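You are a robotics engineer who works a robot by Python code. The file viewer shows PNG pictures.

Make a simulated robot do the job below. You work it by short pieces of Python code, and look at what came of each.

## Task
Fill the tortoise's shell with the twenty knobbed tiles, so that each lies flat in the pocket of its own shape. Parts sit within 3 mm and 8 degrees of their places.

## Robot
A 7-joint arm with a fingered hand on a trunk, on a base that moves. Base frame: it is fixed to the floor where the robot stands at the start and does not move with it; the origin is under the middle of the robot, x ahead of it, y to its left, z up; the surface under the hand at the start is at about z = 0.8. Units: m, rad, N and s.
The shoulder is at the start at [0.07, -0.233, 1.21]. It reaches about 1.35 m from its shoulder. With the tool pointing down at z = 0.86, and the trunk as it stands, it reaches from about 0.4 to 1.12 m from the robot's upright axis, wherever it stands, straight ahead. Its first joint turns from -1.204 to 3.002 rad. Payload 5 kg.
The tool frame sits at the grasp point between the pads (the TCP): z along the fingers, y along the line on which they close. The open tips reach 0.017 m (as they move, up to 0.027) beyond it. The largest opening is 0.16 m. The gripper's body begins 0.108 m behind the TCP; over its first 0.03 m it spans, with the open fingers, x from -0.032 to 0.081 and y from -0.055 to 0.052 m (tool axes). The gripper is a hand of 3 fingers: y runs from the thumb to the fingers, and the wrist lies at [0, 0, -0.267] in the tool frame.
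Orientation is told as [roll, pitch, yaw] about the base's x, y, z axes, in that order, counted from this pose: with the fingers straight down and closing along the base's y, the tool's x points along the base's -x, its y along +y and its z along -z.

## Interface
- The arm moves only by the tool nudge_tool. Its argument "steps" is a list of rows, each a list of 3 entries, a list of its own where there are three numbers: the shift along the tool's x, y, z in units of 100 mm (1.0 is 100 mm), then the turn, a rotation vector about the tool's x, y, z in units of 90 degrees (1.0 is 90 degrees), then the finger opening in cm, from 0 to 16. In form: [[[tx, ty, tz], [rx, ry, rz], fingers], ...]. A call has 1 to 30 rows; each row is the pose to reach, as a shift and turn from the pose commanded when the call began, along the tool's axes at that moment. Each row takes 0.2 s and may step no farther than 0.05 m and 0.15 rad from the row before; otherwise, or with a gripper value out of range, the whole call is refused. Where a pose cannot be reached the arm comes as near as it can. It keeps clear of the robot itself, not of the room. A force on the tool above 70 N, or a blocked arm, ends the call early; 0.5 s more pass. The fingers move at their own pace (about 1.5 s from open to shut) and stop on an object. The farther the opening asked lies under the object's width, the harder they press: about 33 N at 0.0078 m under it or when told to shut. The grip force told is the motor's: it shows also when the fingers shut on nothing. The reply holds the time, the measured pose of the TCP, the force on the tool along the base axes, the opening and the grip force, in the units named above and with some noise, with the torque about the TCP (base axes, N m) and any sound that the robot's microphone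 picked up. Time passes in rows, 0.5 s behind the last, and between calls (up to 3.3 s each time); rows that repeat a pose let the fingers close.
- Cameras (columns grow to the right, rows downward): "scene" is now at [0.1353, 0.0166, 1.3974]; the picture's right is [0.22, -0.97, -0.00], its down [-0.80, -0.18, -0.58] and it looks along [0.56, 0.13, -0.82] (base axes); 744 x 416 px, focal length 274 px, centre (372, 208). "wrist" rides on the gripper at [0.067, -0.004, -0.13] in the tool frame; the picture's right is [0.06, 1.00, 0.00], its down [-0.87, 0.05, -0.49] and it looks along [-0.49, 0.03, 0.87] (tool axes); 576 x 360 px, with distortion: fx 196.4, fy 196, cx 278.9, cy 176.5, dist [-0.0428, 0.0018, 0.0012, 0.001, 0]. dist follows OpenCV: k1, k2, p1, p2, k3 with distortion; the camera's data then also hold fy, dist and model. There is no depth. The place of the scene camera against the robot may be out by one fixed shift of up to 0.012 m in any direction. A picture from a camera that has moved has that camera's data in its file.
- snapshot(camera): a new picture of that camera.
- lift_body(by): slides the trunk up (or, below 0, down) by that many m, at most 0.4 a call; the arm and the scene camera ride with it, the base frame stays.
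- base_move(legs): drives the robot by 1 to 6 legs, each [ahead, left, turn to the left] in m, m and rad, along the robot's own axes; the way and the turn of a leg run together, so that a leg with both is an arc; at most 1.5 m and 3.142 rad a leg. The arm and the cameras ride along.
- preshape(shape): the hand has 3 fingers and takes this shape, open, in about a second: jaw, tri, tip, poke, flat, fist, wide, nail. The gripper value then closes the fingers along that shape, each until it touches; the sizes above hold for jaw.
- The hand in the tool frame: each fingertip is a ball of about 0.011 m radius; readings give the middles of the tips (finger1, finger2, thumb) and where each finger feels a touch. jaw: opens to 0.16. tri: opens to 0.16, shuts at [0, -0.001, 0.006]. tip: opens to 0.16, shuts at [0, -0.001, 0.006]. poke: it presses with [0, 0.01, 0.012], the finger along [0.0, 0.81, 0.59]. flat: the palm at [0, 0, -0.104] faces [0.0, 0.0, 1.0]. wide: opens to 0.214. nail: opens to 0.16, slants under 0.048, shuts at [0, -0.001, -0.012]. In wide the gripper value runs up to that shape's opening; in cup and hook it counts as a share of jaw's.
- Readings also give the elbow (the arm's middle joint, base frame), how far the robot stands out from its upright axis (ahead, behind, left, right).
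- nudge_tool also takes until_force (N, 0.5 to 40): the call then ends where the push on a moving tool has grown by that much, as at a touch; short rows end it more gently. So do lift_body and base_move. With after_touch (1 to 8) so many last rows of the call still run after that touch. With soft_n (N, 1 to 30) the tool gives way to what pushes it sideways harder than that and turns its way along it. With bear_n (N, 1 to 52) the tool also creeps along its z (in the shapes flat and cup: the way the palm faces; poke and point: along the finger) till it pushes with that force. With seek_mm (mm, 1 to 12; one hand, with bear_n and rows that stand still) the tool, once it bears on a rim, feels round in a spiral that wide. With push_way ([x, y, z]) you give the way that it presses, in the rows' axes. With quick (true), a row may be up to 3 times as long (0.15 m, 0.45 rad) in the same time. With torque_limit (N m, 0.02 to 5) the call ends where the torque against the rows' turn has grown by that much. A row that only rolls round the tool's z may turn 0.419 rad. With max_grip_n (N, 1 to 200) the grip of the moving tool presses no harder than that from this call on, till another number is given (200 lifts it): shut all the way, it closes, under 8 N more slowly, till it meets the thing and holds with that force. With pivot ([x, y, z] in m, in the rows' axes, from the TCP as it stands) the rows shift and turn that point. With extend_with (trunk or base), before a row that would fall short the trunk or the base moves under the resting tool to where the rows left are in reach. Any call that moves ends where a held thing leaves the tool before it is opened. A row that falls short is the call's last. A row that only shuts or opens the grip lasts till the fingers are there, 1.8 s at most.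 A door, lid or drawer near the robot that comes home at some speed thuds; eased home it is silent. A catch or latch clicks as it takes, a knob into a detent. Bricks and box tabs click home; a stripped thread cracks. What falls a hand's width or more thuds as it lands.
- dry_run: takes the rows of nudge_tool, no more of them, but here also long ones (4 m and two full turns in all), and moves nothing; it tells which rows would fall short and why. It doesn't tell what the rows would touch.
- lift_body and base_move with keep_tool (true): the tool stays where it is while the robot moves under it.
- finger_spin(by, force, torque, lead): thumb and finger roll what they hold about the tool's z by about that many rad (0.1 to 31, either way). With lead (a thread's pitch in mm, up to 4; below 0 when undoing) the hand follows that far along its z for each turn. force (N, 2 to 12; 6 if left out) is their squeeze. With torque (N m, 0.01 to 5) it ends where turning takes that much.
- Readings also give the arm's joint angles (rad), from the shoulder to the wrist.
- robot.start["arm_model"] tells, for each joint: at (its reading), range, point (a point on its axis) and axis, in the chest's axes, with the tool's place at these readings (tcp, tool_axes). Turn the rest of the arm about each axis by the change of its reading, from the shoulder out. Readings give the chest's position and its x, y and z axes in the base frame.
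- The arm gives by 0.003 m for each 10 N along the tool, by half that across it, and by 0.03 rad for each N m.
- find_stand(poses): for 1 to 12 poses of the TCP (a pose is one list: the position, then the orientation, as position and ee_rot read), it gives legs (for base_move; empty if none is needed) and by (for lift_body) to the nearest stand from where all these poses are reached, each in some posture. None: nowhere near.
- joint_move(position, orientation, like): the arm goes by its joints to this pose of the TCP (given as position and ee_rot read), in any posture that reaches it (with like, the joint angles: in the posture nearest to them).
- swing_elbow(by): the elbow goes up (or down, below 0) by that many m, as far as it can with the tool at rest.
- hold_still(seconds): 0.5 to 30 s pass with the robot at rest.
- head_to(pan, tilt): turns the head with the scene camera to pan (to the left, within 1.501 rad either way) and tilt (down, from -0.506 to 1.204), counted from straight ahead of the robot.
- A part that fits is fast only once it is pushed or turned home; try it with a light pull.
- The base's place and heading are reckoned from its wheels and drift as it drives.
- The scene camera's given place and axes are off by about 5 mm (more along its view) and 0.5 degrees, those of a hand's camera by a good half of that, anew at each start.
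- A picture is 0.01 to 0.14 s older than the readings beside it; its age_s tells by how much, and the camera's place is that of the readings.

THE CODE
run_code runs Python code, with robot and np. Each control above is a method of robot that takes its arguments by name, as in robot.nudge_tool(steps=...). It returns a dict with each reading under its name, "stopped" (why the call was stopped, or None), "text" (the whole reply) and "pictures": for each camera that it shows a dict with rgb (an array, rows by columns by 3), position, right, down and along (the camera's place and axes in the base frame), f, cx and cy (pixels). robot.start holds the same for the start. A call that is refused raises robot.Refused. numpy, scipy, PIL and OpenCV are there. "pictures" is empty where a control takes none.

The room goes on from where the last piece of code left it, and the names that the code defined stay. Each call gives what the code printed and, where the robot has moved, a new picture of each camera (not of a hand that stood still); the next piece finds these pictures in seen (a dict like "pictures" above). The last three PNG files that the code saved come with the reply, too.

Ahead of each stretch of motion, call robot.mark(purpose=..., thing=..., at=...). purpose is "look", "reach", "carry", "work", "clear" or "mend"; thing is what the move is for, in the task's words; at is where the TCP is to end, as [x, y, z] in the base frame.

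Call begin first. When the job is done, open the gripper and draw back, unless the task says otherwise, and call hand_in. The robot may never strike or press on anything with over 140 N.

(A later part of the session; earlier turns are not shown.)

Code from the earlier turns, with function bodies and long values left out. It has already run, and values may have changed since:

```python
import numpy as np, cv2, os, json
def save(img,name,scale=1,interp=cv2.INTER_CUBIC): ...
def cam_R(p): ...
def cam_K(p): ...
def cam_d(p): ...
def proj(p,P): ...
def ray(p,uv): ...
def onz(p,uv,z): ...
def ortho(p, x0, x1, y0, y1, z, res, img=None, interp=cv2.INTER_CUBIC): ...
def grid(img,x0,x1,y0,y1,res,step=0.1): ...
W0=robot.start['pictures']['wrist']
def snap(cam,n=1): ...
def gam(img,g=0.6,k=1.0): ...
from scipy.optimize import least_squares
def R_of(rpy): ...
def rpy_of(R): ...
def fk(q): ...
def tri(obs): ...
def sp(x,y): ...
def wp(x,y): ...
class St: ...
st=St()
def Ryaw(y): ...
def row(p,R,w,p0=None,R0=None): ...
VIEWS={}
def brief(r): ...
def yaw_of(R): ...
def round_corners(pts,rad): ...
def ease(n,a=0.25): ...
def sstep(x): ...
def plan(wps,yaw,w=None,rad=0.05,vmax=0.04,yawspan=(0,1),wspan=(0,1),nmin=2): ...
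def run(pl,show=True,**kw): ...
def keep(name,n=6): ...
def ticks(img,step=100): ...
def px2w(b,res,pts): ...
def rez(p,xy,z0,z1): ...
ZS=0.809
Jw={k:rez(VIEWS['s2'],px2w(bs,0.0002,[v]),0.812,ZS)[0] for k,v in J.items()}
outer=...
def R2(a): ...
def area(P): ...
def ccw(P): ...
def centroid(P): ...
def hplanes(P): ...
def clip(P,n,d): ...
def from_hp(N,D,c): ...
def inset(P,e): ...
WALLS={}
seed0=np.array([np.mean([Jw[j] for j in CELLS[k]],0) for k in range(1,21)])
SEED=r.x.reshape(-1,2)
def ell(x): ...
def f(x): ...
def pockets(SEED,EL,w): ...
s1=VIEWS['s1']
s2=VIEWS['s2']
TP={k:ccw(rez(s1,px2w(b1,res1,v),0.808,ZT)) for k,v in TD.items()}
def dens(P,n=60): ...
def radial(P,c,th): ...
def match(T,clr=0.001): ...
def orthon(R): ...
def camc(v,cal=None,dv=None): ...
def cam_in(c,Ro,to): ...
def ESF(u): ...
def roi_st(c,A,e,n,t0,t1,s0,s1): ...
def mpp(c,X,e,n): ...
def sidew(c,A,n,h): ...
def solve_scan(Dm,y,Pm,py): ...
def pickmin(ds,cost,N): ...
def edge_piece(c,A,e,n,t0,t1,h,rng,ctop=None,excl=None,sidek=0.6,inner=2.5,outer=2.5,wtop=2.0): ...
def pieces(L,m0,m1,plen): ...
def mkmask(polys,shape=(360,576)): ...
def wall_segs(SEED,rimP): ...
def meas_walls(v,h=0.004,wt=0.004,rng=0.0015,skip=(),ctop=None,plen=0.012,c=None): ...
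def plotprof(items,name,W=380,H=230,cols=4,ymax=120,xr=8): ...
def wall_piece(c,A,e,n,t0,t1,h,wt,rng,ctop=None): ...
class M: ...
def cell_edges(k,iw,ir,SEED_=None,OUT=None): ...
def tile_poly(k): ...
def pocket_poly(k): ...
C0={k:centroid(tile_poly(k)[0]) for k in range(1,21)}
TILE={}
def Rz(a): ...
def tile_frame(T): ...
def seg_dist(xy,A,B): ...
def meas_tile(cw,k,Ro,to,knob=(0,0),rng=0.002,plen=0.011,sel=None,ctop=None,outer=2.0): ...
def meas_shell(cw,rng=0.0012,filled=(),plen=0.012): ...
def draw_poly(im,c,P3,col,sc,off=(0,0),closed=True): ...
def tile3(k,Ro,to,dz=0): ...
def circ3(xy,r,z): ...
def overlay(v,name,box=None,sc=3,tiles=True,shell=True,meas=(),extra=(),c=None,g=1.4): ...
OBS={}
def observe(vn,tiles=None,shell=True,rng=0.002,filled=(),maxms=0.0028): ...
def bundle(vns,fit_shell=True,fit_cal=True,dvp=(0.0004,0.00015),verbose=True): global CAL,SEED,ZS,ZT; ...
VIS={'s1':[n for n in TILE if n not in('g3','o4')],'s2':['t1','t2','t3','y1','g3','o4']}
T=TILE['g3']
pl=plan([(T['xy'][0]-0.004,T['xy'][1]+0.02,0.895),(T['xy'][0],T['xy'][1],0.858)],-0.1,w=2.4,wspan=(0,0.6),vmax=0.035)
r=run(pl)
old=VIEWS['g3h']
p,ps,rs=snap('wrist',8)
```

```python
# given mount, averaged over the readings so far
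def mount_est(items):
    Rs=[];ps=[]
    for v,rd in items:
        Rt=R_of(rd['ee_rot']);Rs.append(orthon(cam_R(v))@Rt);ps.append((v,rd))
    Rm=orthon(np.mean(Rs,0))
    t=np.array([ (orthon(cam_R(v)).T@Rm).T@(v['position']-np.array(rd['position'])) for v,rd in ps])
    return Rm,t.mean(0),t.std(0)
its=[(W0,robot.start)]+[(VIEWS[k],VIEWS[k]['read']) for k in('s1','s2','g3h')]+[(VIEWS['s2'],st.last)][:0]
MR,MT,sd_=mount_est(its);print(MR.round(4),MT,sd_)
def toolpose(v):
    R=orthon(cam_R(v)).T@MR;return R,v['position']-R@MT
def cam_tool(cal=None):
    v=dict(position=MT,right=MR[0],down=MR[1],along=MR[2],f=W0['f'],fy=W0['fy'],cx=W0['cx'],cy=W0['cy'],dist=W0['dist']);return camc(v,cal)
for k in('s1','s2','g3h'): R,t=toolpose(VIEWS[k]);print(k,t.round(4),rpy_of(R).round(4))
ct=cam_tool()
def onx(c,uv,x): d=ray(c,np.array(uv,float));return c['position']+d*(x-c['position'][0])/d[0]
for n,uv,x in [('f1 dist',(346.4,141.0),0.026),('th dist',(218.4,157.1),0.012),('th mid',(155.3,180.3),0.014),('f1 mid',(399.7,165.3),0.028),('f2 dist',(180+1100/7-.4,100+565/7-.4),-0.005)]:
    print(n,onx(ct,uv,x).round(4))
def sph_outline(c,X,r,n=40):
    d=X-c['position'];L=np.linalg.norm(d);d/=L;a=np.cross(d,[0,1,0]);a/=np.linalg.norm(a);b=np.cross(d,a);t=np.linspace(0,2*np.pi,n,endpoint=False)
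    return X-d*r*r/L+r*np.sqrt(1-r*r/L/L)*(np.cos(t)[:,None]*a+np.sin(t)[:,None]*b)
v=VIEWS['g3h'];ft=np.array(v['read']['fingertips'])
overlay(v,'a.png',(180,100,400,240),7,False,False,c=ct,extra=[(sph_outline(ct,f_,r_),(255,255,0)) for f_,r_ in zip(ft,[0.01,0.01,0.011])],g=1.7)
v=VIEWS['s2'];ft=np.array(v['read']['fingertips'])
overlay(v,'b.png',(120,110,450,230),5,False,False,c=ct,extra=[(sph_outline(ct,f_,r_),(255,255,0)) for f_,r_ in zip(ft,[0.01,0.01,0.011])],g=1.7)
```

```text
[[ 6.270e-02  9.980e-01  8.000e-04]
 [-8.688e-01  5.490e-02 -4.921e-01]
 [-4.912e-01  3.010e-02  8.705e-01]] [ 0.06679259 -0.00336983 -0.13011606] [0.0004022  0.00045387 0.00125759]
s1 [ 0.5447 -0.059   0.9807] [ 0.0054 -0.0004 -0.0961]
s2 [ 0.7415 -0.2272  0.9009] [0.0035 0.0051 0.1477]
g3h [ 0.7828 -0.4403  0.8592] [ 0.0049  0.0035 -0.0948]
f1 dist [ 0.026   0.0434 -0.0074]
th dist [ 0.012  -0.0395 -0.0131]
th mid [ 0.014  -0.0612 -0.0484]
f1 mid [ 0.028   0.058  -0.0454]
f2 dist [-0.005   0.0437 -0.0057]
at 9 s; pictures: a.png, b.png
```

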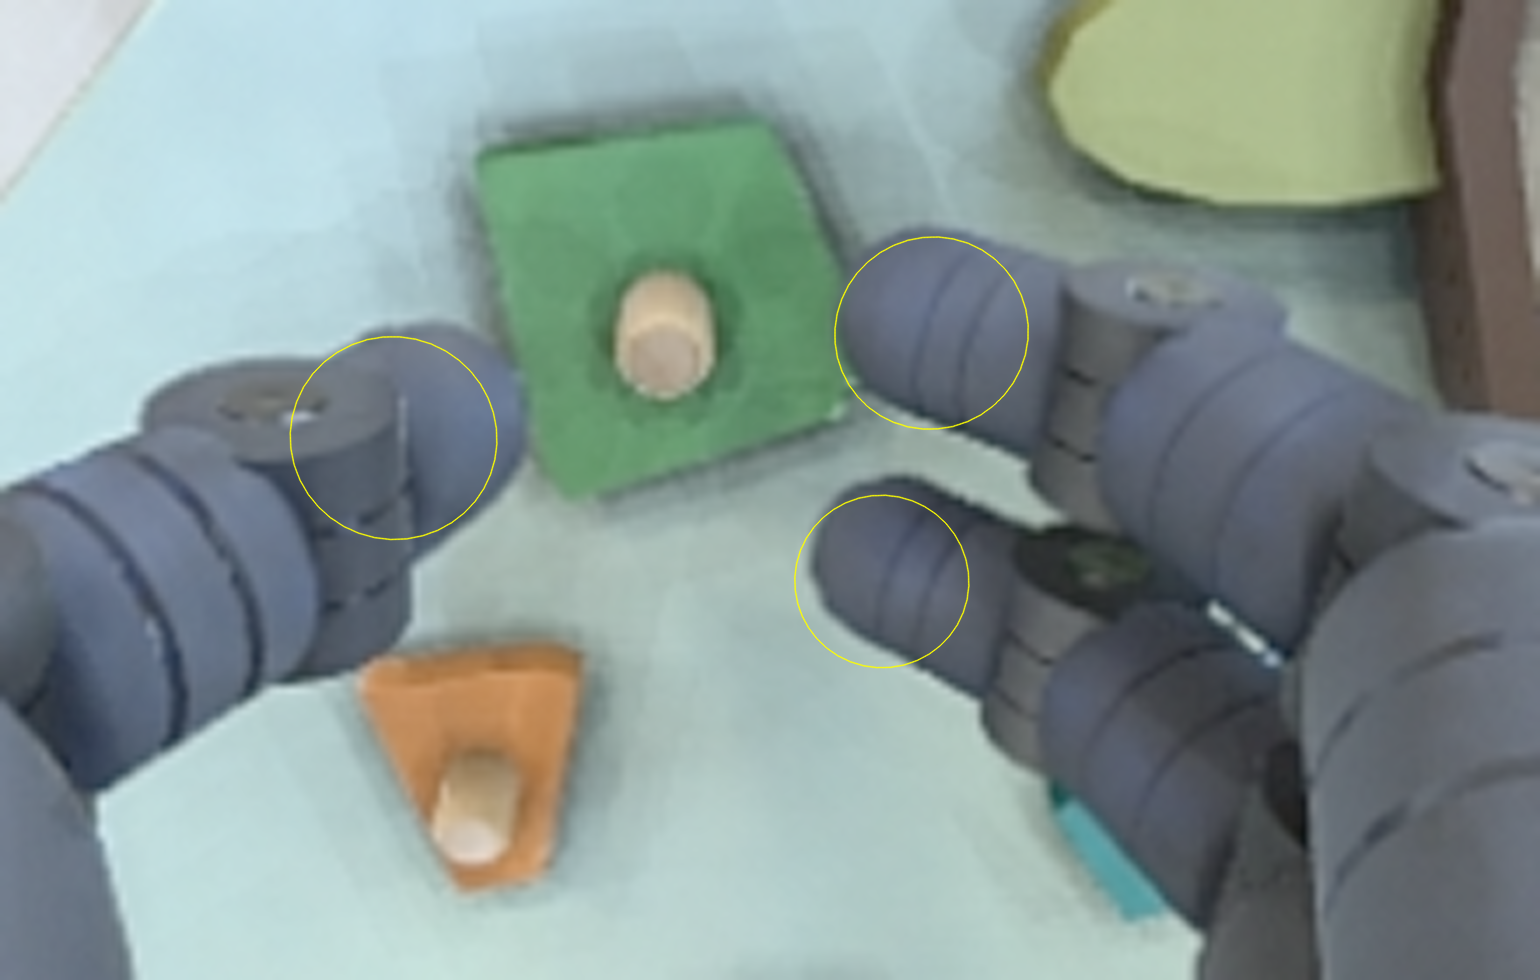

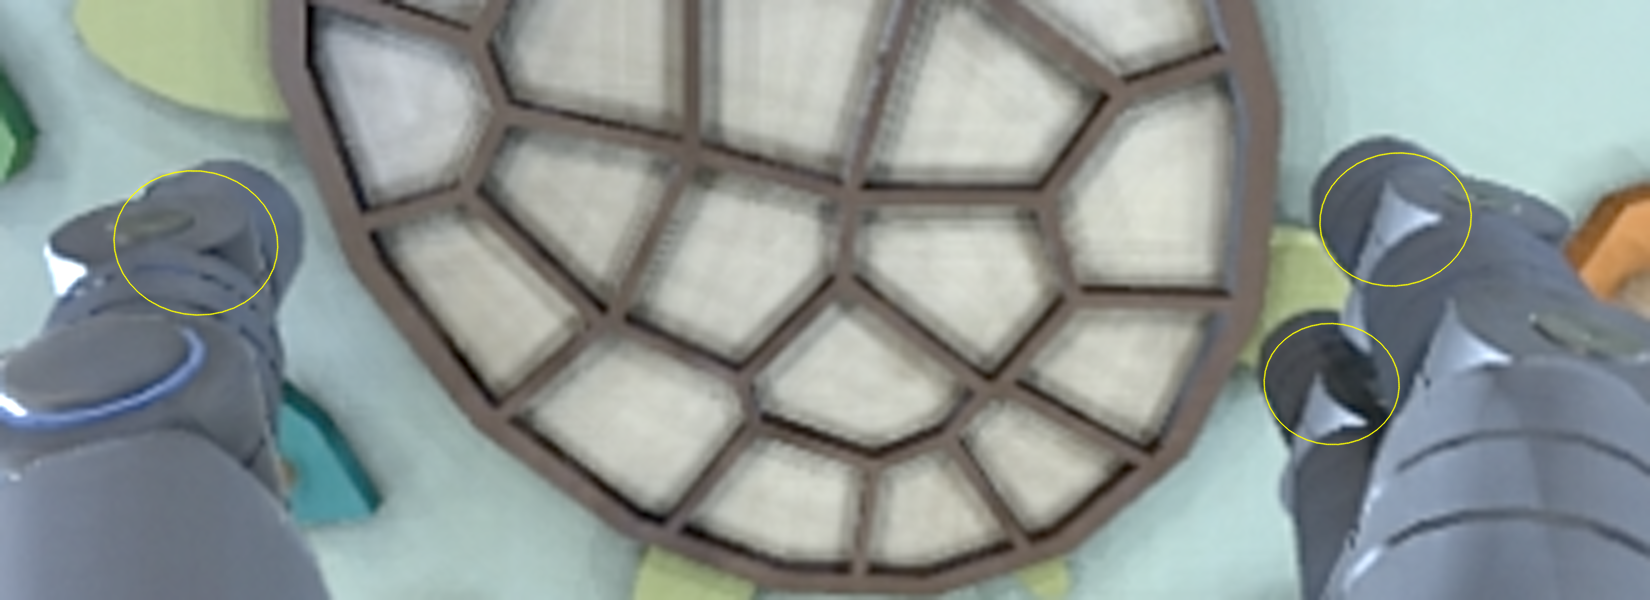

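```python
r=robot.hold_still(seconds=0.5);st.last=r;print(r['text'])
p=keep('g3h',8);R,t=toolpose(p);print(t.round(4),rpy_of(R).round(4),st.p,p['age_s'])
ft=np.array(r['fingertips'])
overlay(p,'a.png',(180,100,400,240),7,False,False,c=ct,extra=[(sph_outline(ct,f_,r_),(255,255,0)) for f_,r_ in zip(ft,[0.01,0.01,0.011])],g=1.7)
```

```text
clock: 9.7
position: [0.7826, -0.4401, 0.8574]
ee_rot: [0.004, 0.005, -0.094]
wrist_force: [0.2, -0.2, 0.7]
mean force: [-0.35, 0.08, -0.03]
moment: [-0.03, 0.01, 0.01]
width: 0.0231
grasp_force: 0.1
shape: tri
fingertips: [[0.0149, 0.0191, 0.0041], [-0.0153, 0.0185, 0.0052], [0.0002, -0.0215, 0.0022]]
joint angles: [2.026, 0.867, -2.258, 1.693, -1.21, 0.246, 0.864]
elbow: [0.4264, -0.6447, 1.3557]
trunk travel left (down, up): [-0.6, 0.34]
robot x, y, heading: [0.0035, -0.0002, -0.003]
stands out: [0.842, 0.28, 0.28, 0.75]
chest position: [0.0045, -0.0056, 1.2114]
chest axes: [[1.0, 0.0, -0.0044], [0.0, 1.0, 0.005], [0.0044, -0.005, 1.0]]
head pan, tilt: [0.227, 0.953]
[ 0.7827 -0.4405  0.8593] [ 0.0046  0.0031 -0.0948] [ 0.78291843 -0.44206817  0.858     ] 0.113
at 10 s; pictures: scene, wrist, a.png
```

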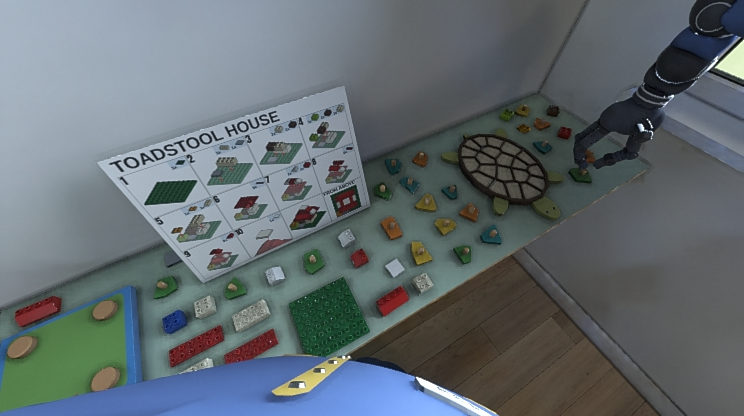

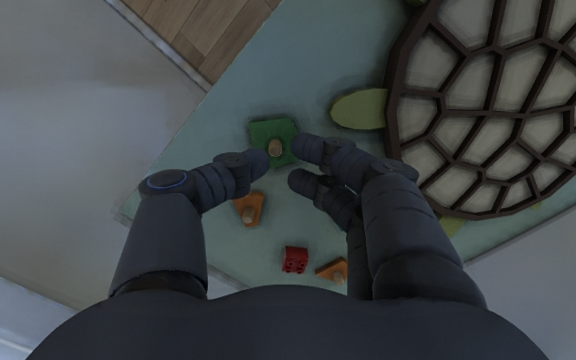

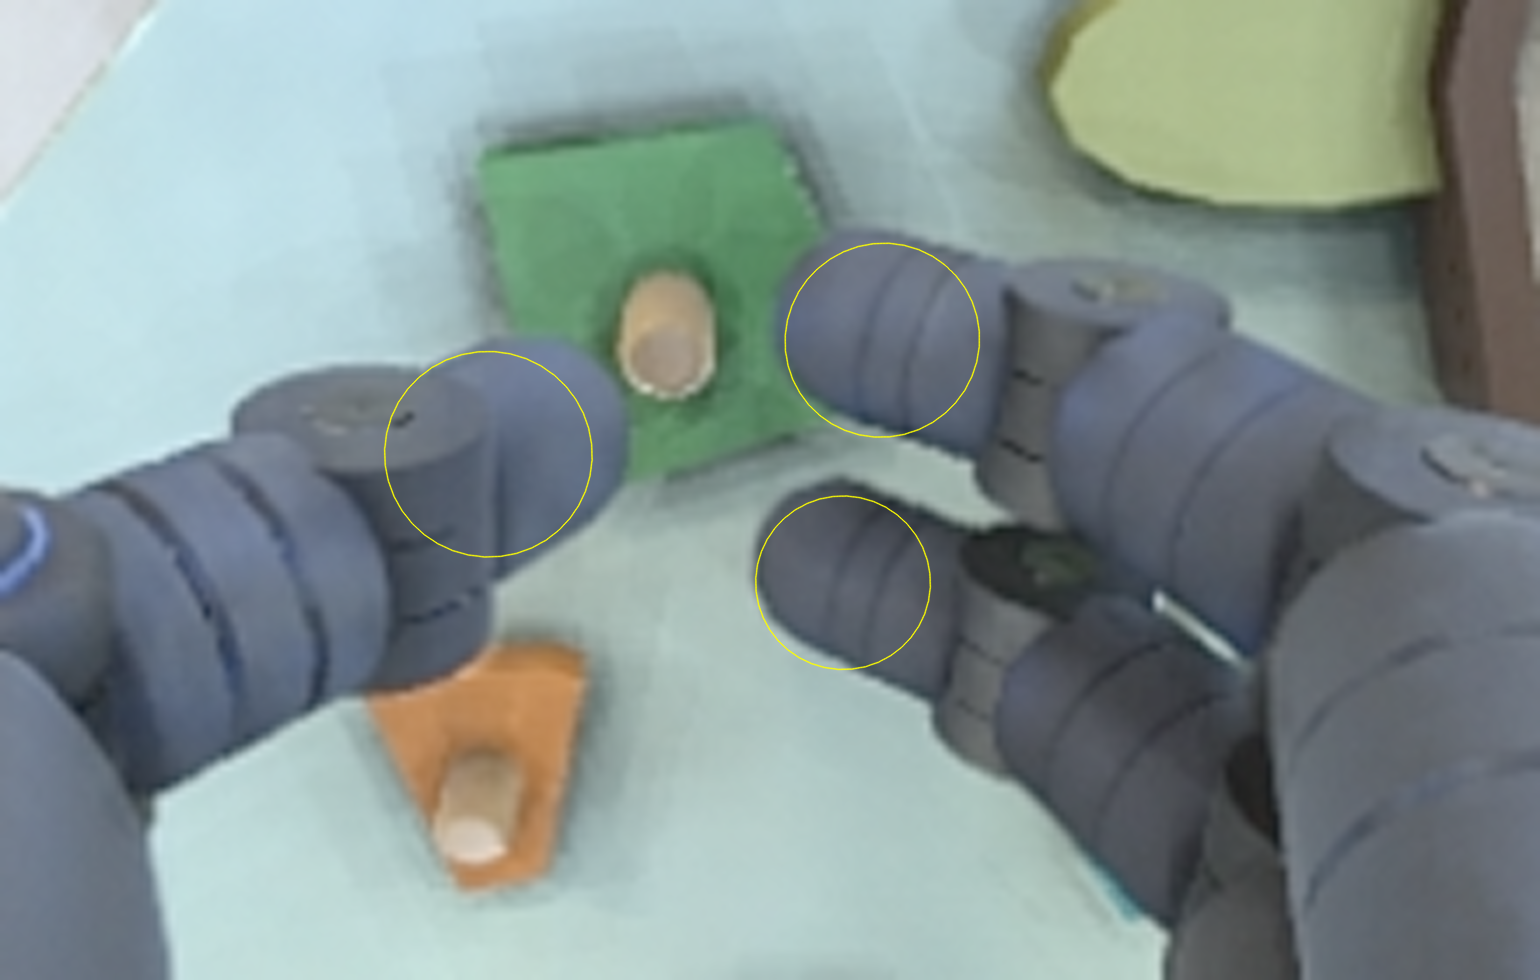

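```python
from scipy.ndimage import map_coordinates
def fit_tip(v,c0,r0,a0,a1):
    c0=np.array(c0,float);pts=[]
    for a in np.radians(np.arange(a0,a1,6)):
        rr=np.arange(r0-4,r0+4,0.1);u=np.array([np.cos(a),-np.sin(a)]);P=c0+rr[:,None]*u
        pr=np.stack([map_coordinates(v['f32'][...,k],[P[:,1],P[:,0]],order=3,mode='nearest') for k in range(3)],-1)
        g=np.linalg.norm(np.gradient(pr,axis=0),axis=1);pts.append(P[g.argmax()])
    pts=np.array(pts);ct0=cam_tool(np.zeros(6));d=ray(ct0,pts)
    def f(x): ax=ray(ct0,x[:2]);return (np.arccos(d@ax)-x[2])*196
    r=least_squares(f,np.r_[c0,r0/196],loss='soft_l1',f_scale=0.2);return r.x,np.median(np.abs(r.fun))
v=VIEWS['g3h'];z7=lambda x,y:(180+(x+.5)/7-.5,100+(y+.5)/7-.5)
tips=[fit_tip(v,z7(872,325),13.5,90,235),fit_tip(v,z7(842,566),12.5,85,240),fit_tip(v,z7(525,440),14.5,-55,100)]
z5=lambda x,y:(120+(x+.5)/5-.5,110+(y+.5)/5-.5)
tips2=[fit_tip(s2,z5(1384,203),14,60,215),fit_tip(s2,z5(1326,372),12.5,90,215),fit_tip(s2,z5(222,232),15,-40,110)]
for tp_,vv in ((tips,v),(tips2,s2)):
  for (x,e),f_ in zip(tp_,vv['read']['fingertips']):
    d=ray(cam_tool(np.zeros(6)),x[:2]);X=MT+d*(f_[2]-MT[2])/d[2];print(x.round(3),round(e,2),'center',(X*1000).round(1),'told',np.array(f_)*1000,'r',round(np.sin(x[2])*np.linalg.norm(X-MT)*1000,2))
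M24=mkmask([np.array([(0,360),(23,358),(107,300),(122,255),(138,205),(138,182),(150,170),(180,169),(212,162),(214,155),(232,151),(255,147),(266,152),(270,163),(265,175),(251,184),(250,192),(232,199),(202,214),(208,262),(208,298),(290,283),(348,296),(346,235),(322,210),(313,200),(292,191),(287,180),(294,168),(303,167),(320,173),(319,165),(295,158),(290,146),(297,134),(307,132),(324,137),(345,136),(357,144),(385,158),(405,160),(421,170),(420,182),(452,230),(467,275),(490,309),(550,360)])])
v['mask']=M24
VIS['g3h']=['g3','o4']
for rng in [0.0025,0.0015,0.0012]:
    for vn in VIS: observe(vn,VIS[vn],rng=rng,maxms=0.0022)
    r=bundle(list(VIS),verbose=rng<0.0013)
overlay(v,'a.png',(200,0,576,260),4,meas=OBS['g3h'])
```

```text
[3.03732e+02 1.45761e+02 6.80000e-02] 0.16 center [17.7 17.6  4.1] told [14.9 19.1  4.1] r 9.83
[2.99451e+02 1.80218e+02 6.30000e-02] 0.11 center [-11.9  17.9   5.2] told [-15.3  18.5   5.2] r 9.89
[2.54776e+02 1.62388e+02 7.50000e-02] 0.16 center [  3.1 -17.5   2.2] told [  0.2 -21.5   2.2] r 11.09
[3.95589e+02 1.50044e+02 5.70000e-02] 0.12 center [18.5 87.   5.7] told [14.7 89.9  5.7] r 9.62
[3.84103e+02 1.83462e+02 5.50000e-02] 0.06 center [-10.9  87.7   5.7] told [-14.7  89.7   5.7] r 9.96
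[1.64218e+02 1.56667e+02 6.70000e-02] 0.1 center [  2.5 -86.7   4.8] told [  0.3 -91.1   4.8] r 11.48
RW IW IR ZS ZT [  8.54   3.01   9.72 810.54 801.49] +- [0.05 0.05 0.12 2.76 2.76]
CAL [-5.61  1.39 -0.83 -2.1   0.11 -0.25] +- [0.8  0.48 0.74 0.54 1.45 2.43]
s1 n 115 mad mm shell/tile [0.26, 0.22] dv [-0.31 -0.05 -0.28  0.02 -0.09 -0.06]
s2 n 218 mad mm shell/tile [0.15, 0.12] dv [ 0.74  0.3   0.62 -0.12  0.09  0.2 ]
g3h n 53 mad mm shell/tile [0.26, 0.24] dv [-0.47 -0.25 -0.34  0.1  -0.   -0.15]
at 10 s; pictures: a.png
```

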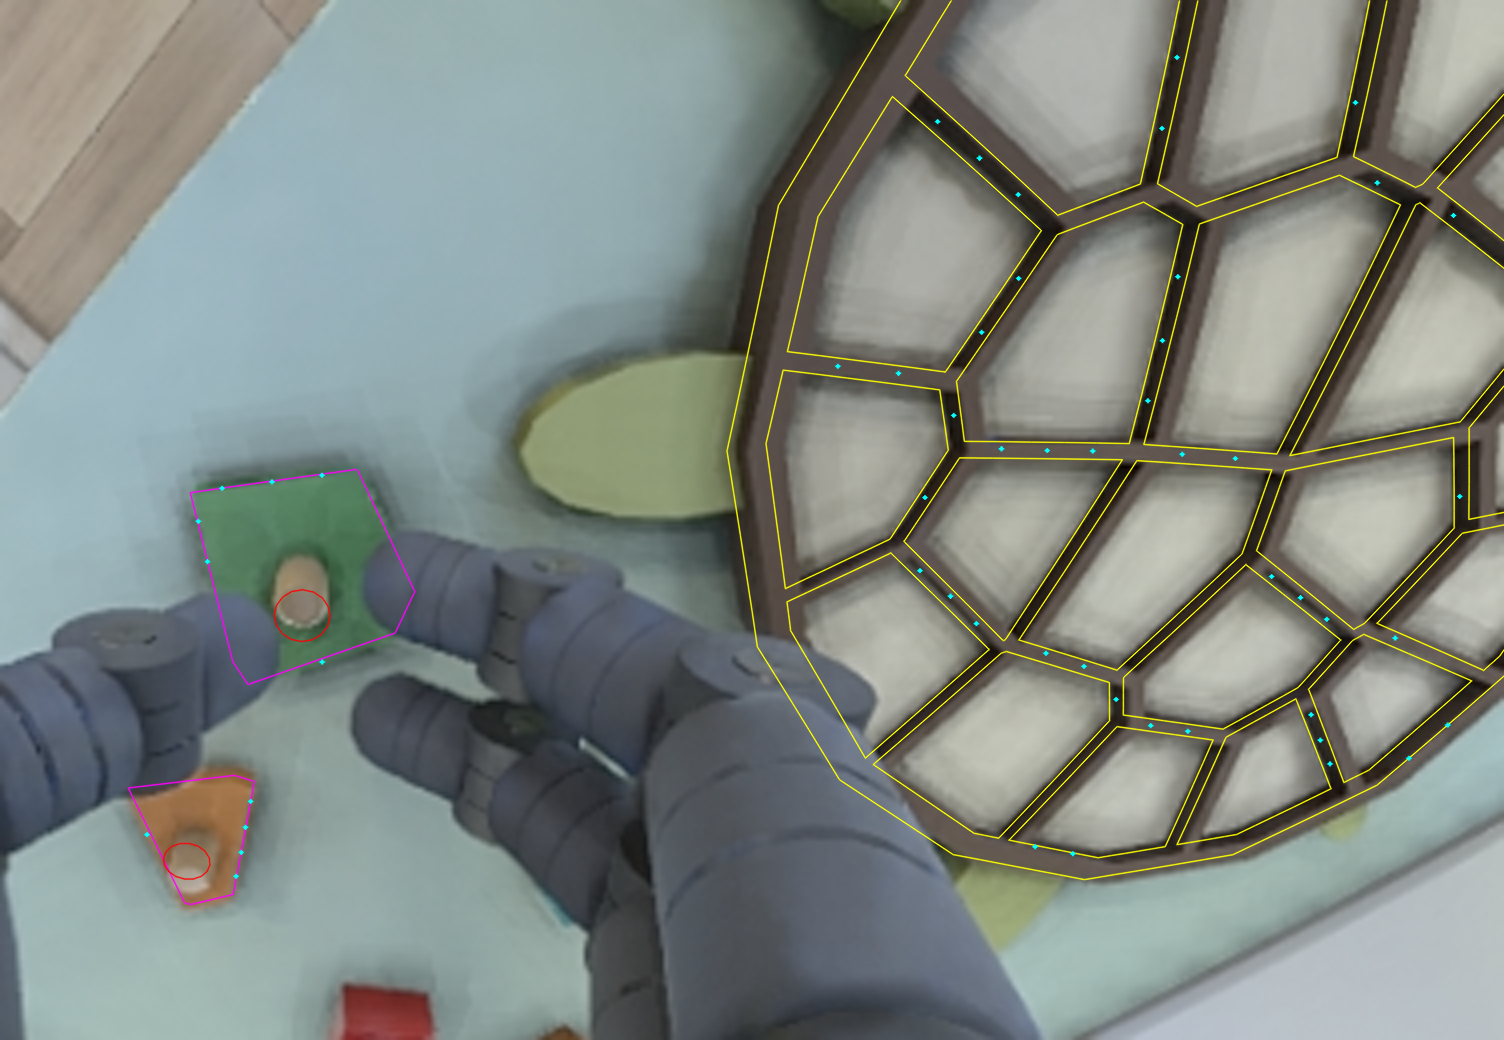

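```python
def wall_piece(c,A,e,n,t0,t1,h,wt,rng,ctop=None):
    X=A+e*(t0+t1)/2;ms,mt=mpp(c,X,e,n)
    if not np.isfinite(ms): return None
    wp=sidew(c,A+n*wt/2,n,h);wm=sidew(c,A-n*wt/2,-n,h)
    g=roi_st(c,A,e,n,t0,t1,-wt/2-wm-rng-1.5*ms,wt/2+wp+rng+1.5*ms)
    if g is None: return None
    s,t,m,xy,sl=g;n0=m.sum()
    if 'mask' in c: m=m&~c['mask'][sl]
    if m.sum()<15 or m.sum()<0.9*n0: return None
    s=s[m];y=c['f32'][sl][m].astype(float);tt=(t[m]-t[m].mean())/(t1-t0)
    ds=np.arange(-rng,rng+1e-9,min(0.1*ms,rng/6));u=(s[None]-ds[:,None])/ms;hw=wt/2/ms
    a=ESF(u-hw);b=ESF(u-hw-wp/ms);a2=ESF(-u-hw);b2=ESF(-u-hw-wm/ms)
    Dm=np.stack([1-a-a2,a-b+a2-b2,b,np.maximum(u-hw-wp/ms,0)/3,b2,np.maximum(-u-hw-wm/ms,0)/3,(1-b-b2)*tt,b*tt,b2*tt],-1)
    Pm=np.zeros((7,9));Pm[0,:2]=[-0.45*0.6,0.6];Pm[1,3]=Pm[2,5]=.3;Pm[3,6]=Pm[4,7]=Pm[5,8]=.3;py=np.zeros((7,3))
    if ctop is not None: Pm[6,0]=np.sqrt(len(s))*0.3;py[6]=Pm[6,0]*ctop
    cost,x=solve_scan(Dm,y,Pm,py)
    if ctop is not None:
        low=np.maximum(0,0.65*ctop.mean()-x[:,0].mean(1));cost=cost+len(s)*3*low**2
    o=pickmin(ds,cost,len(s))
    if o is None: return None
    d,sd,i,rms=o;Xm=A+e*t[m].mean()+n*d
    if ctop is not None and not(0.6<x[i,0].mean()/ctop.mean()<1.5): return None
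    return dict(X=Xm,uv=proj(c,np.r_[Xm,0]),d=d,sd=np.hypot(sd,0.1*ms),ms=ms,col=x[i],rms=rms,cost=cost[i],N=len(s))
def sample(c,P3):
    uv=proj(c,P3);H,W=c['f32'].shape[:2];ok=np.isfinite(uv).all(1);uv=np.round(np.nan_to_num(uv)).astype(int)
    ok&=(uv[:,0]>=0)&(uv[:,0]<W)&(uv[:,1]>=0)&(uv[:,1]<H);uv=uv[ok]
    if 'mask' in c: uv=uv[~c['mask'][uv[:,1],uv[:,0]]]
    return c['f32'][uv[:,1],uv[:,0]]
def rim_col(cw):
    P=dens(inset(M.OUT,0.0043),200);s=sample(cw,np.c_[P,np.full(len(P),ZS)])
    return np.median(s,0) if len(s)>5 else None
def meas_shell(cw,rng=0.0012,filled=(),plen=0.012):
    c=cam_in(cw,np.eye(3),np.array([0,0,ZS]));o=[];rim=inset(M.OUT,M.RW);ctop=rim_col(cw)
    if ctop is None: return []
    for key,(A,B,n) in wall_segs(SEED,rim).items():
        if key[0] in filled or key[1] in filled: continue
        L=np.linalg.norm(B-A);e=(B-A)/L
        for t0,t1 in pieces(L,0.005,0.005,plen):
            m=wall_piece(c,A,e,n,t0,t1,M.HP,M.WT,rng,ctop*0.95)
            if m: m.update(lab=('w',)+key,kind='wall',n=n);o.append(m)
    N,D=hplanes(M.OUT);good=lambda m:m and 0.65<m['col'][0].mean()/ctop.mean()<1.45
    for j in range(16):
        A,B=M.OUT[j],M.OUT[(j+1)%16];L=np.linalg.norm(B-A);e=(B-A)/L
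        for t0,t1 in pieces(L,0.004,0.004,plen):
            m=edge_piece(c,A,e,N[j],t0,t1,M.HS,rng,sidek=0.7,inner=1.5,outer=1.5,ctop=ctop,wtop=1.0)
            if good(m) and m['w']<0.0004: m.update(lab=('r',j),kind='out',n=N[j]);o.append(m)
    for k in range(1,21):
        if k in filled: continue
        for lab,A,B,n in pocket_poly(k)[1]:
            if lab[0]!='r': continue
            L=np.linalg.norm(B-A);e=(B-A)/max(L,1e-9)
            for t0,t1 in pieces(L,0.003,0.003,plen):
                m=edge_piece(c,A,e,-n,t0,t1,M.HP,rng,sidek=0.5,inner=1.5,outer=1.5,ctop=ctop,wtop=1.0)
                if good(m): m.update(lab=lab,kind='in',n=-n);o.append(m)
    return o
CAL=np.zeros(6);ZS0=ZS
for k in VIEWS: VIEWS[k].pop('dv',None)
for rng in [0.006,0.005,0.003,0.0015,0.0013]:
    for vn in VIS: observe(vn,VIS[vn],rng=min(rng,0.003),maxms=0.0024);OBS[vn]=[m for m in OBS[vn] if m['obj']!='shell']+[dict(m,obj='shell') for m in meas_shell(camc(VIEWS[vn]),rng) if m['ms']<0.0024 and m['sd']<0.6*m['ms']]
    r=bundle(list(VIS),verbose=rng in(0.003,0.0013))
overlay(v,'a.png',(200,0,576,260),4,meas=OBS['g3h']);overlay(s1,'b.png',(150,100,420,280),6,meas=OBS['s1'])
```

```text
RW IW IR ZS ZT [  8.38   2.78   9.68 811.54 801.52] +- [0.06 0.05 0.14 2.76 2.76]
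CAL [-2.55  0.99 -5.92 -3.31 -2.56 -1.8 ] +- [0.84 0.5  0.75 0.55 1.45 2.43]
s1 n 125 mad mm shell/tile [0.42, 0.22] dv [-0.24  0.18 -0.42  0.01 -0.09 -0.12]
s2 n 207 mad mm shell/tile [0.13, 0.17] dv [ 0.09  0.38  1.45 -0.11 -0.02  0.5 ]
g3h n 63 mad mm shell/tile [0.24, 0.86] dv [ 0.13 -0.55 -1.07  0.09  0.1  -0.39]
RW IW IR ZS ZT [  8.56   2.9    9.52 811.32 801.39] +- [0.05 0.05 0.12 2.76 2.76]
CAL [-2.75  0.86 -5.21 -4.45 -2.56 -1.75] +- [0.74 0.48 0.72 0.54 1.45 2.43]
s1 n 134 mad mm shell/tile [0.36, 0.23] dv [-0.17  0.19 -0.36 -0.01 -0.04 -0.12]
s2 n 222 mad mm shell/tile [0.13, 0.14] dv [-0.01  0.3   1.31 -0.04 -0.12  0.53]
g3h n 72 mad mm shell/tile [0.27, 0.29] dv [ 0.16 -0.49 -0.98  0.04  0.15 -0.41]
at 10 s; pictures: a.png, b.png
```

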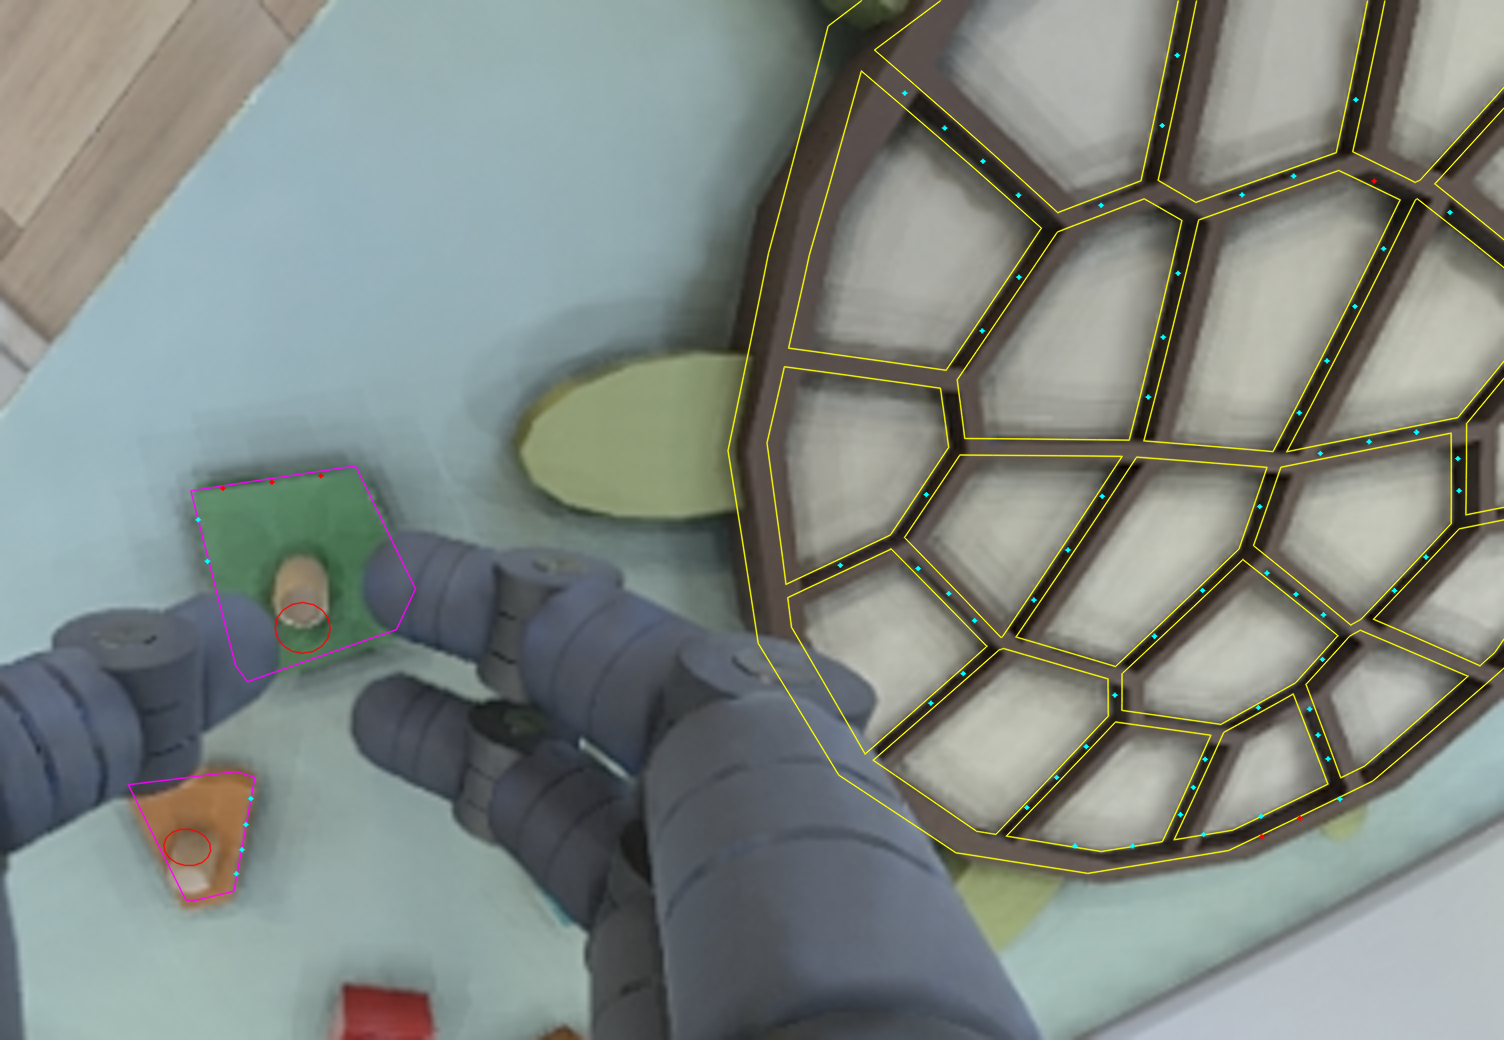

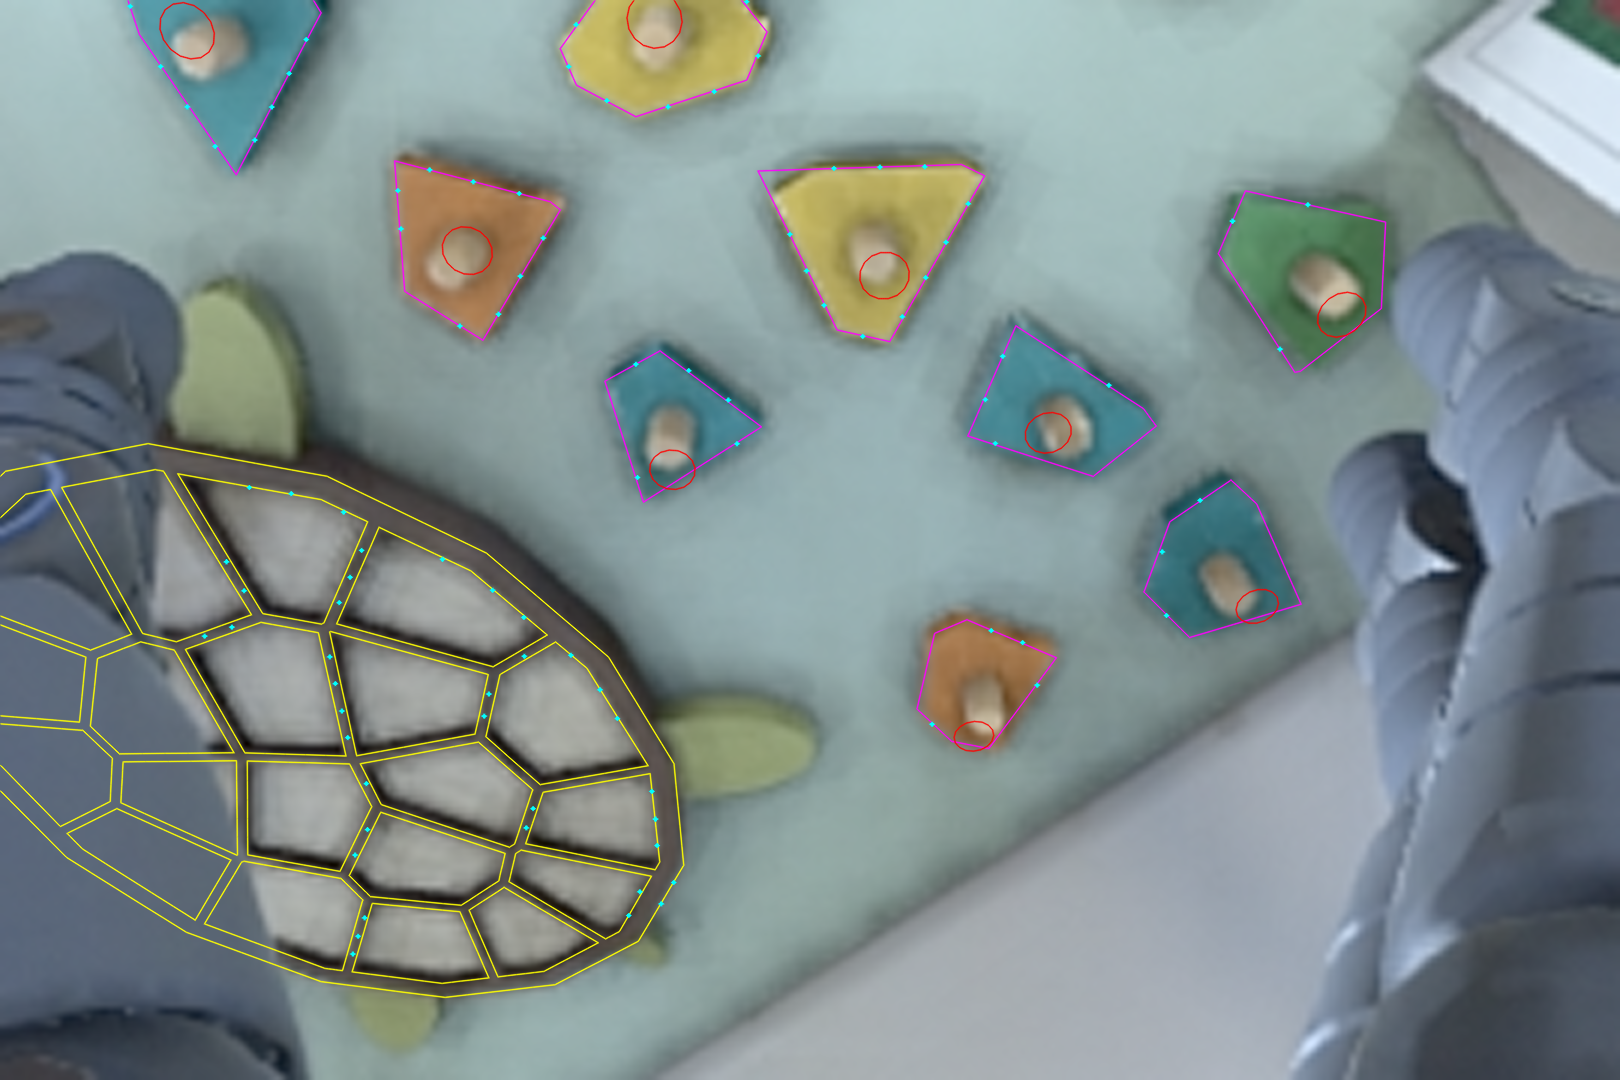

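```python
def refresh_C0():
    for k in range(1,21):
        c=centroid(tile_poly(k)[0])
        for T in TILE.values():
            if T['k']==k:
                T['xy']=T['xy']+R2(T['th'])@(c-C0[k])
                if 'xy0' in T: T['xy0']=T['xy0']+R2(T['th0'])@(c-C0[k])
        C0[k]=c
CAL=np.zeros(6);ZS=0.809;ZT=0.803
for k in VIEWS: VIEWS[k].pop('dv',None)
def f(x):
    S=x.reshape(-1,2);o=[]
    for (a,b_),(i,j) in WALLS.items():
        n=S[j-1]-S[i-1];n=n/np.linalg.norm(n);m=(S[i-1]+S[j-1])/2
        o+=[(Jw[a]-m)@n,(Jw[b_]-m)@n]
    return np.array(o)*1000
SEED=least_squares(f,seed0.ravel()).x.reshape(-1,2);M.OUT=ccw(outer).copy();M.RW=0.0085;M.IW=0.0031;M.IR=0.0096
C0={k:centroid(tile_poly(k)[0]) for k in range(1,21)}
for nm,T in TP.items():
    c_,k,s,_=match(T)[0];TILE[nm]=dict(k=k,xy=centroid(T),th=-np.radians(s),knob=np.zeros(2))
for rng in [0.002,0.0015,0.0012]:
    observe('s2',[],rng=rng);bundle(['s2'],fit_cal=False,dvp=(1e-6,1e-6),verbose=rng<0.0013);refresh_C0()
def shell_pts():
    tops=[];rim=inset(M.OUT,M.RW)
    for key,(A,B,n) in wall_segs(SEED,rim).items():
        L=np.linalg.norm(B-A)
        if L>0.012: tops+=list(np.linspace(A,B,int(L/0.003))[1:-1])
    return np.array(tops)
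for vn in ['s2','s1','g3h']:
    v=VIEWS[vn];print(vn,rim_col(camc(v)))
bs_=(0.62,0.92,-0.38,-0.08)
ims=[]
for vn in ['g3h','s1']:
    v=VIEWS[vn];im=gam(np.clip(ortho(camc(v),*bs_,ZS,0.00025,img=v['f32']),0,255),0.7,1.6)
    for k in range(1,21):
        P=pocket_poly(k)[0];cv2.polylines(im,[np.round(np.c_[bs_[3]-P[:,1],bs_[1]-P[:,0]]/0.00025).astype(np.int32)],True,(255,255,0),1)
    save(ticks(im),'a.png' if vn=='g3h' else 'b.png')
print(ZS)
```

```text
RW IW IR ZS ZT [  8.59   3.1    9.6  809.59 803.  ] +- [ 0.07  2.    2.    1.11 10.  ]
CAL [0. 0. 0. 0. 0. 0.] +- [0. 0. 0. 0. 0. 0.]
s2 n 171 mad mm shell/tile [0.08, None] dv [-0.  0. -0.  0.  0.  0.]
s2 [36.5   32.25  30.625]
s1 [30.166666 27.333334 26.      ]
g3h [24.375  20.3125 17.0625]
0.8095854975441319
at 10 s; pictures: a.png, b.png
```

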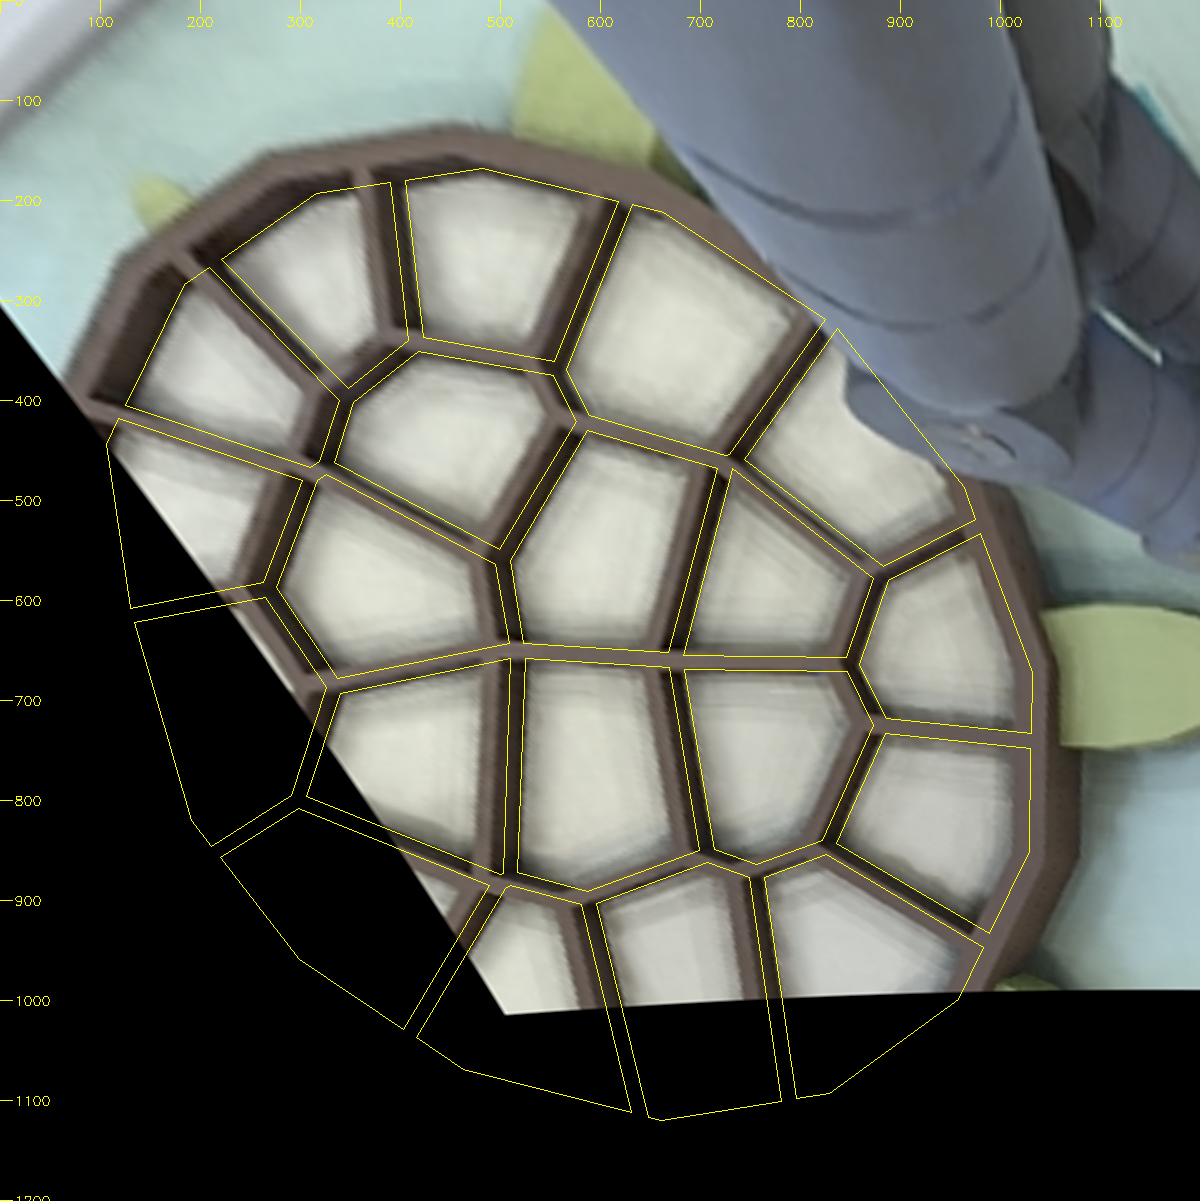

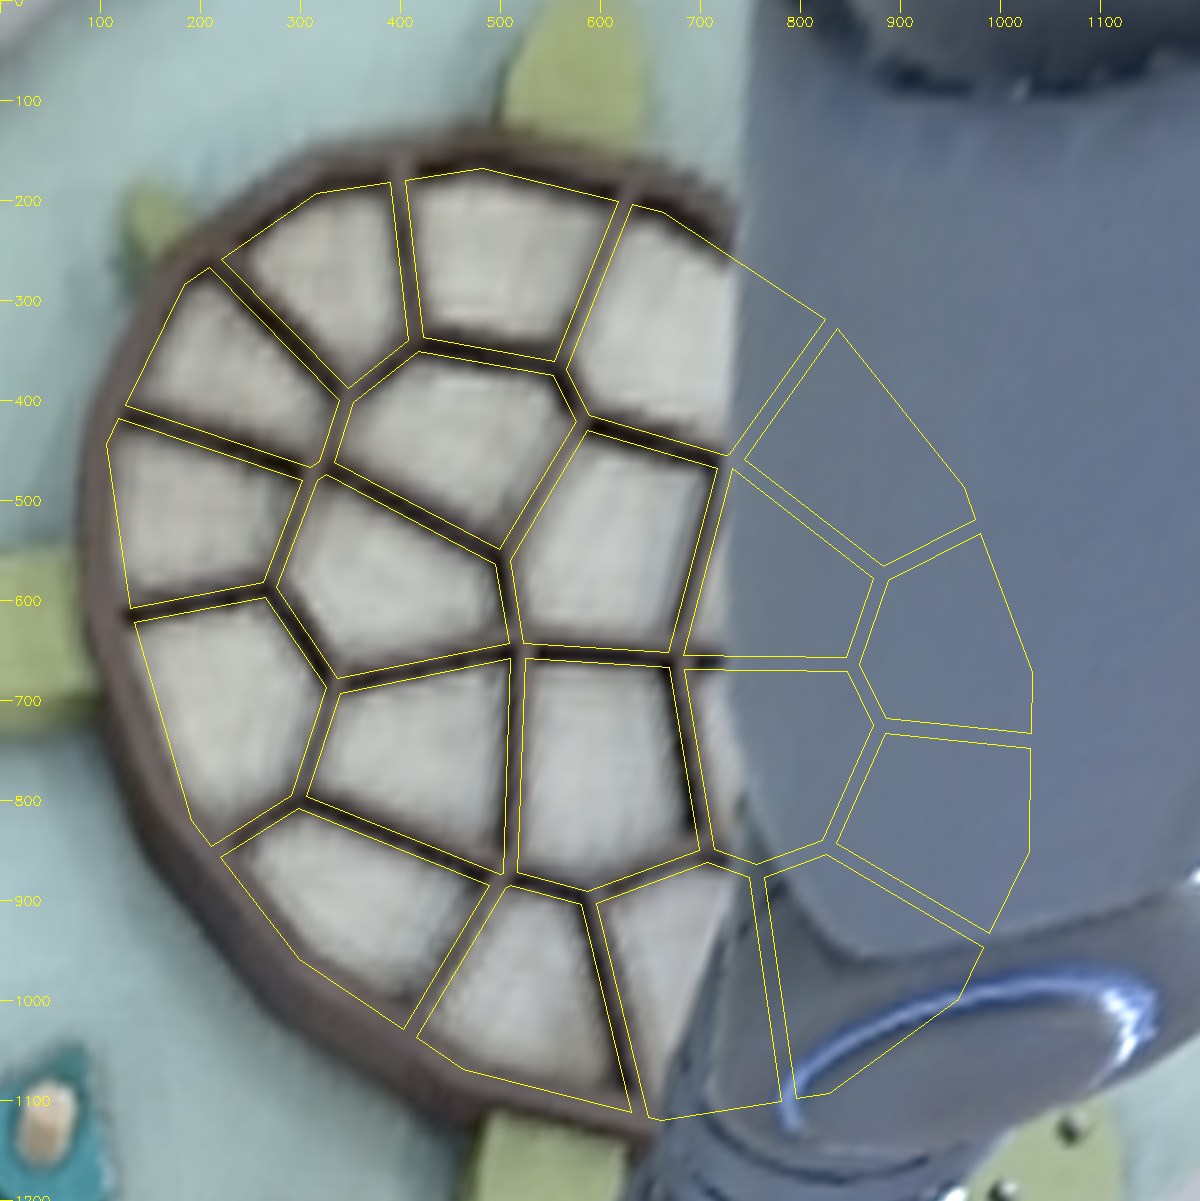

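```python
SEED=rez(s2,SEED,ZS,0.8131);M.OUT=rez(s2,M.OUT,ZS,0.8131);ZS=0.8131
C0={k:centroid(tile_poly(k)[0]) for k in range(1,21)}
ZT=0.802
for rng in [0.0025,0.002,0.0015,0.0013]:
    for vn in VIS: observe(vn,VIS[vn],rng=rng,maxms=0.0024)
    r=bundle(list(VIS),dvp=(0.001,0.0005),verbose=rng<0.0016);refresh_C0()
overlay(VIEWS['g3h'],'a.png',(200,0,576,260),4,meas=OBS['g3h']);overlay(s1,'b.png',(150,0,420,280),5,meas=OBS['s1'])
```

```text
RW IW IR ZS ZT [  8.52   2.88   9.21 814.27 803.02] +- [0.05 0.05 0.12 2.79 2.79]
CAL [ 0.59  3.88 -1.18  0.44 -0.38 -0.25] +- [1.   1.   1.57 0.7  1.5  2.44]
s1 n 133 mad mm shell/tile [0.21, 0.21] dv [-0.57  0.16 -0.7  -0.29  0.08 -0.19]
s2 n 217 mad mm shell/tile [0.11, 0.1] dv [ 1.43  0.16  0.75  0.09  0.51 -0.44]
g3h n 102 mad mm shell/tile [0.16, 0.11] dv [-0.83 -0.17 -0.1   0.21 -0.6   0.62]
RW IW IR ZS ZT [  8.52   2.87   9.16 814.24 802.96] +- [0.05 0.05 0.12 2.79 2.79]
CAL [ 0.52  4.1  -1.1   0.39 -0.34 -0.23] +- [0.98 1.   1.56 0.7  1.5  2.44]
s1 n 132 mad mm shell/tile [0.24, 0.18] dv [-0.58  0.07 -0.69 -0.29  0.08 -0.21]
s2 n 216 mad mm shell/tile [0.1, 0.12] dv [ 1.47  0.19  0.76  0.1   0.48 -0.39]
g3h n 102 mad mm shell/tile [0.15, 0.07] dv [-0.87 -0.1  -0.12  0.2  -0.57  0.6 ]
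at 10 s; pictures: a.png, b.png
```

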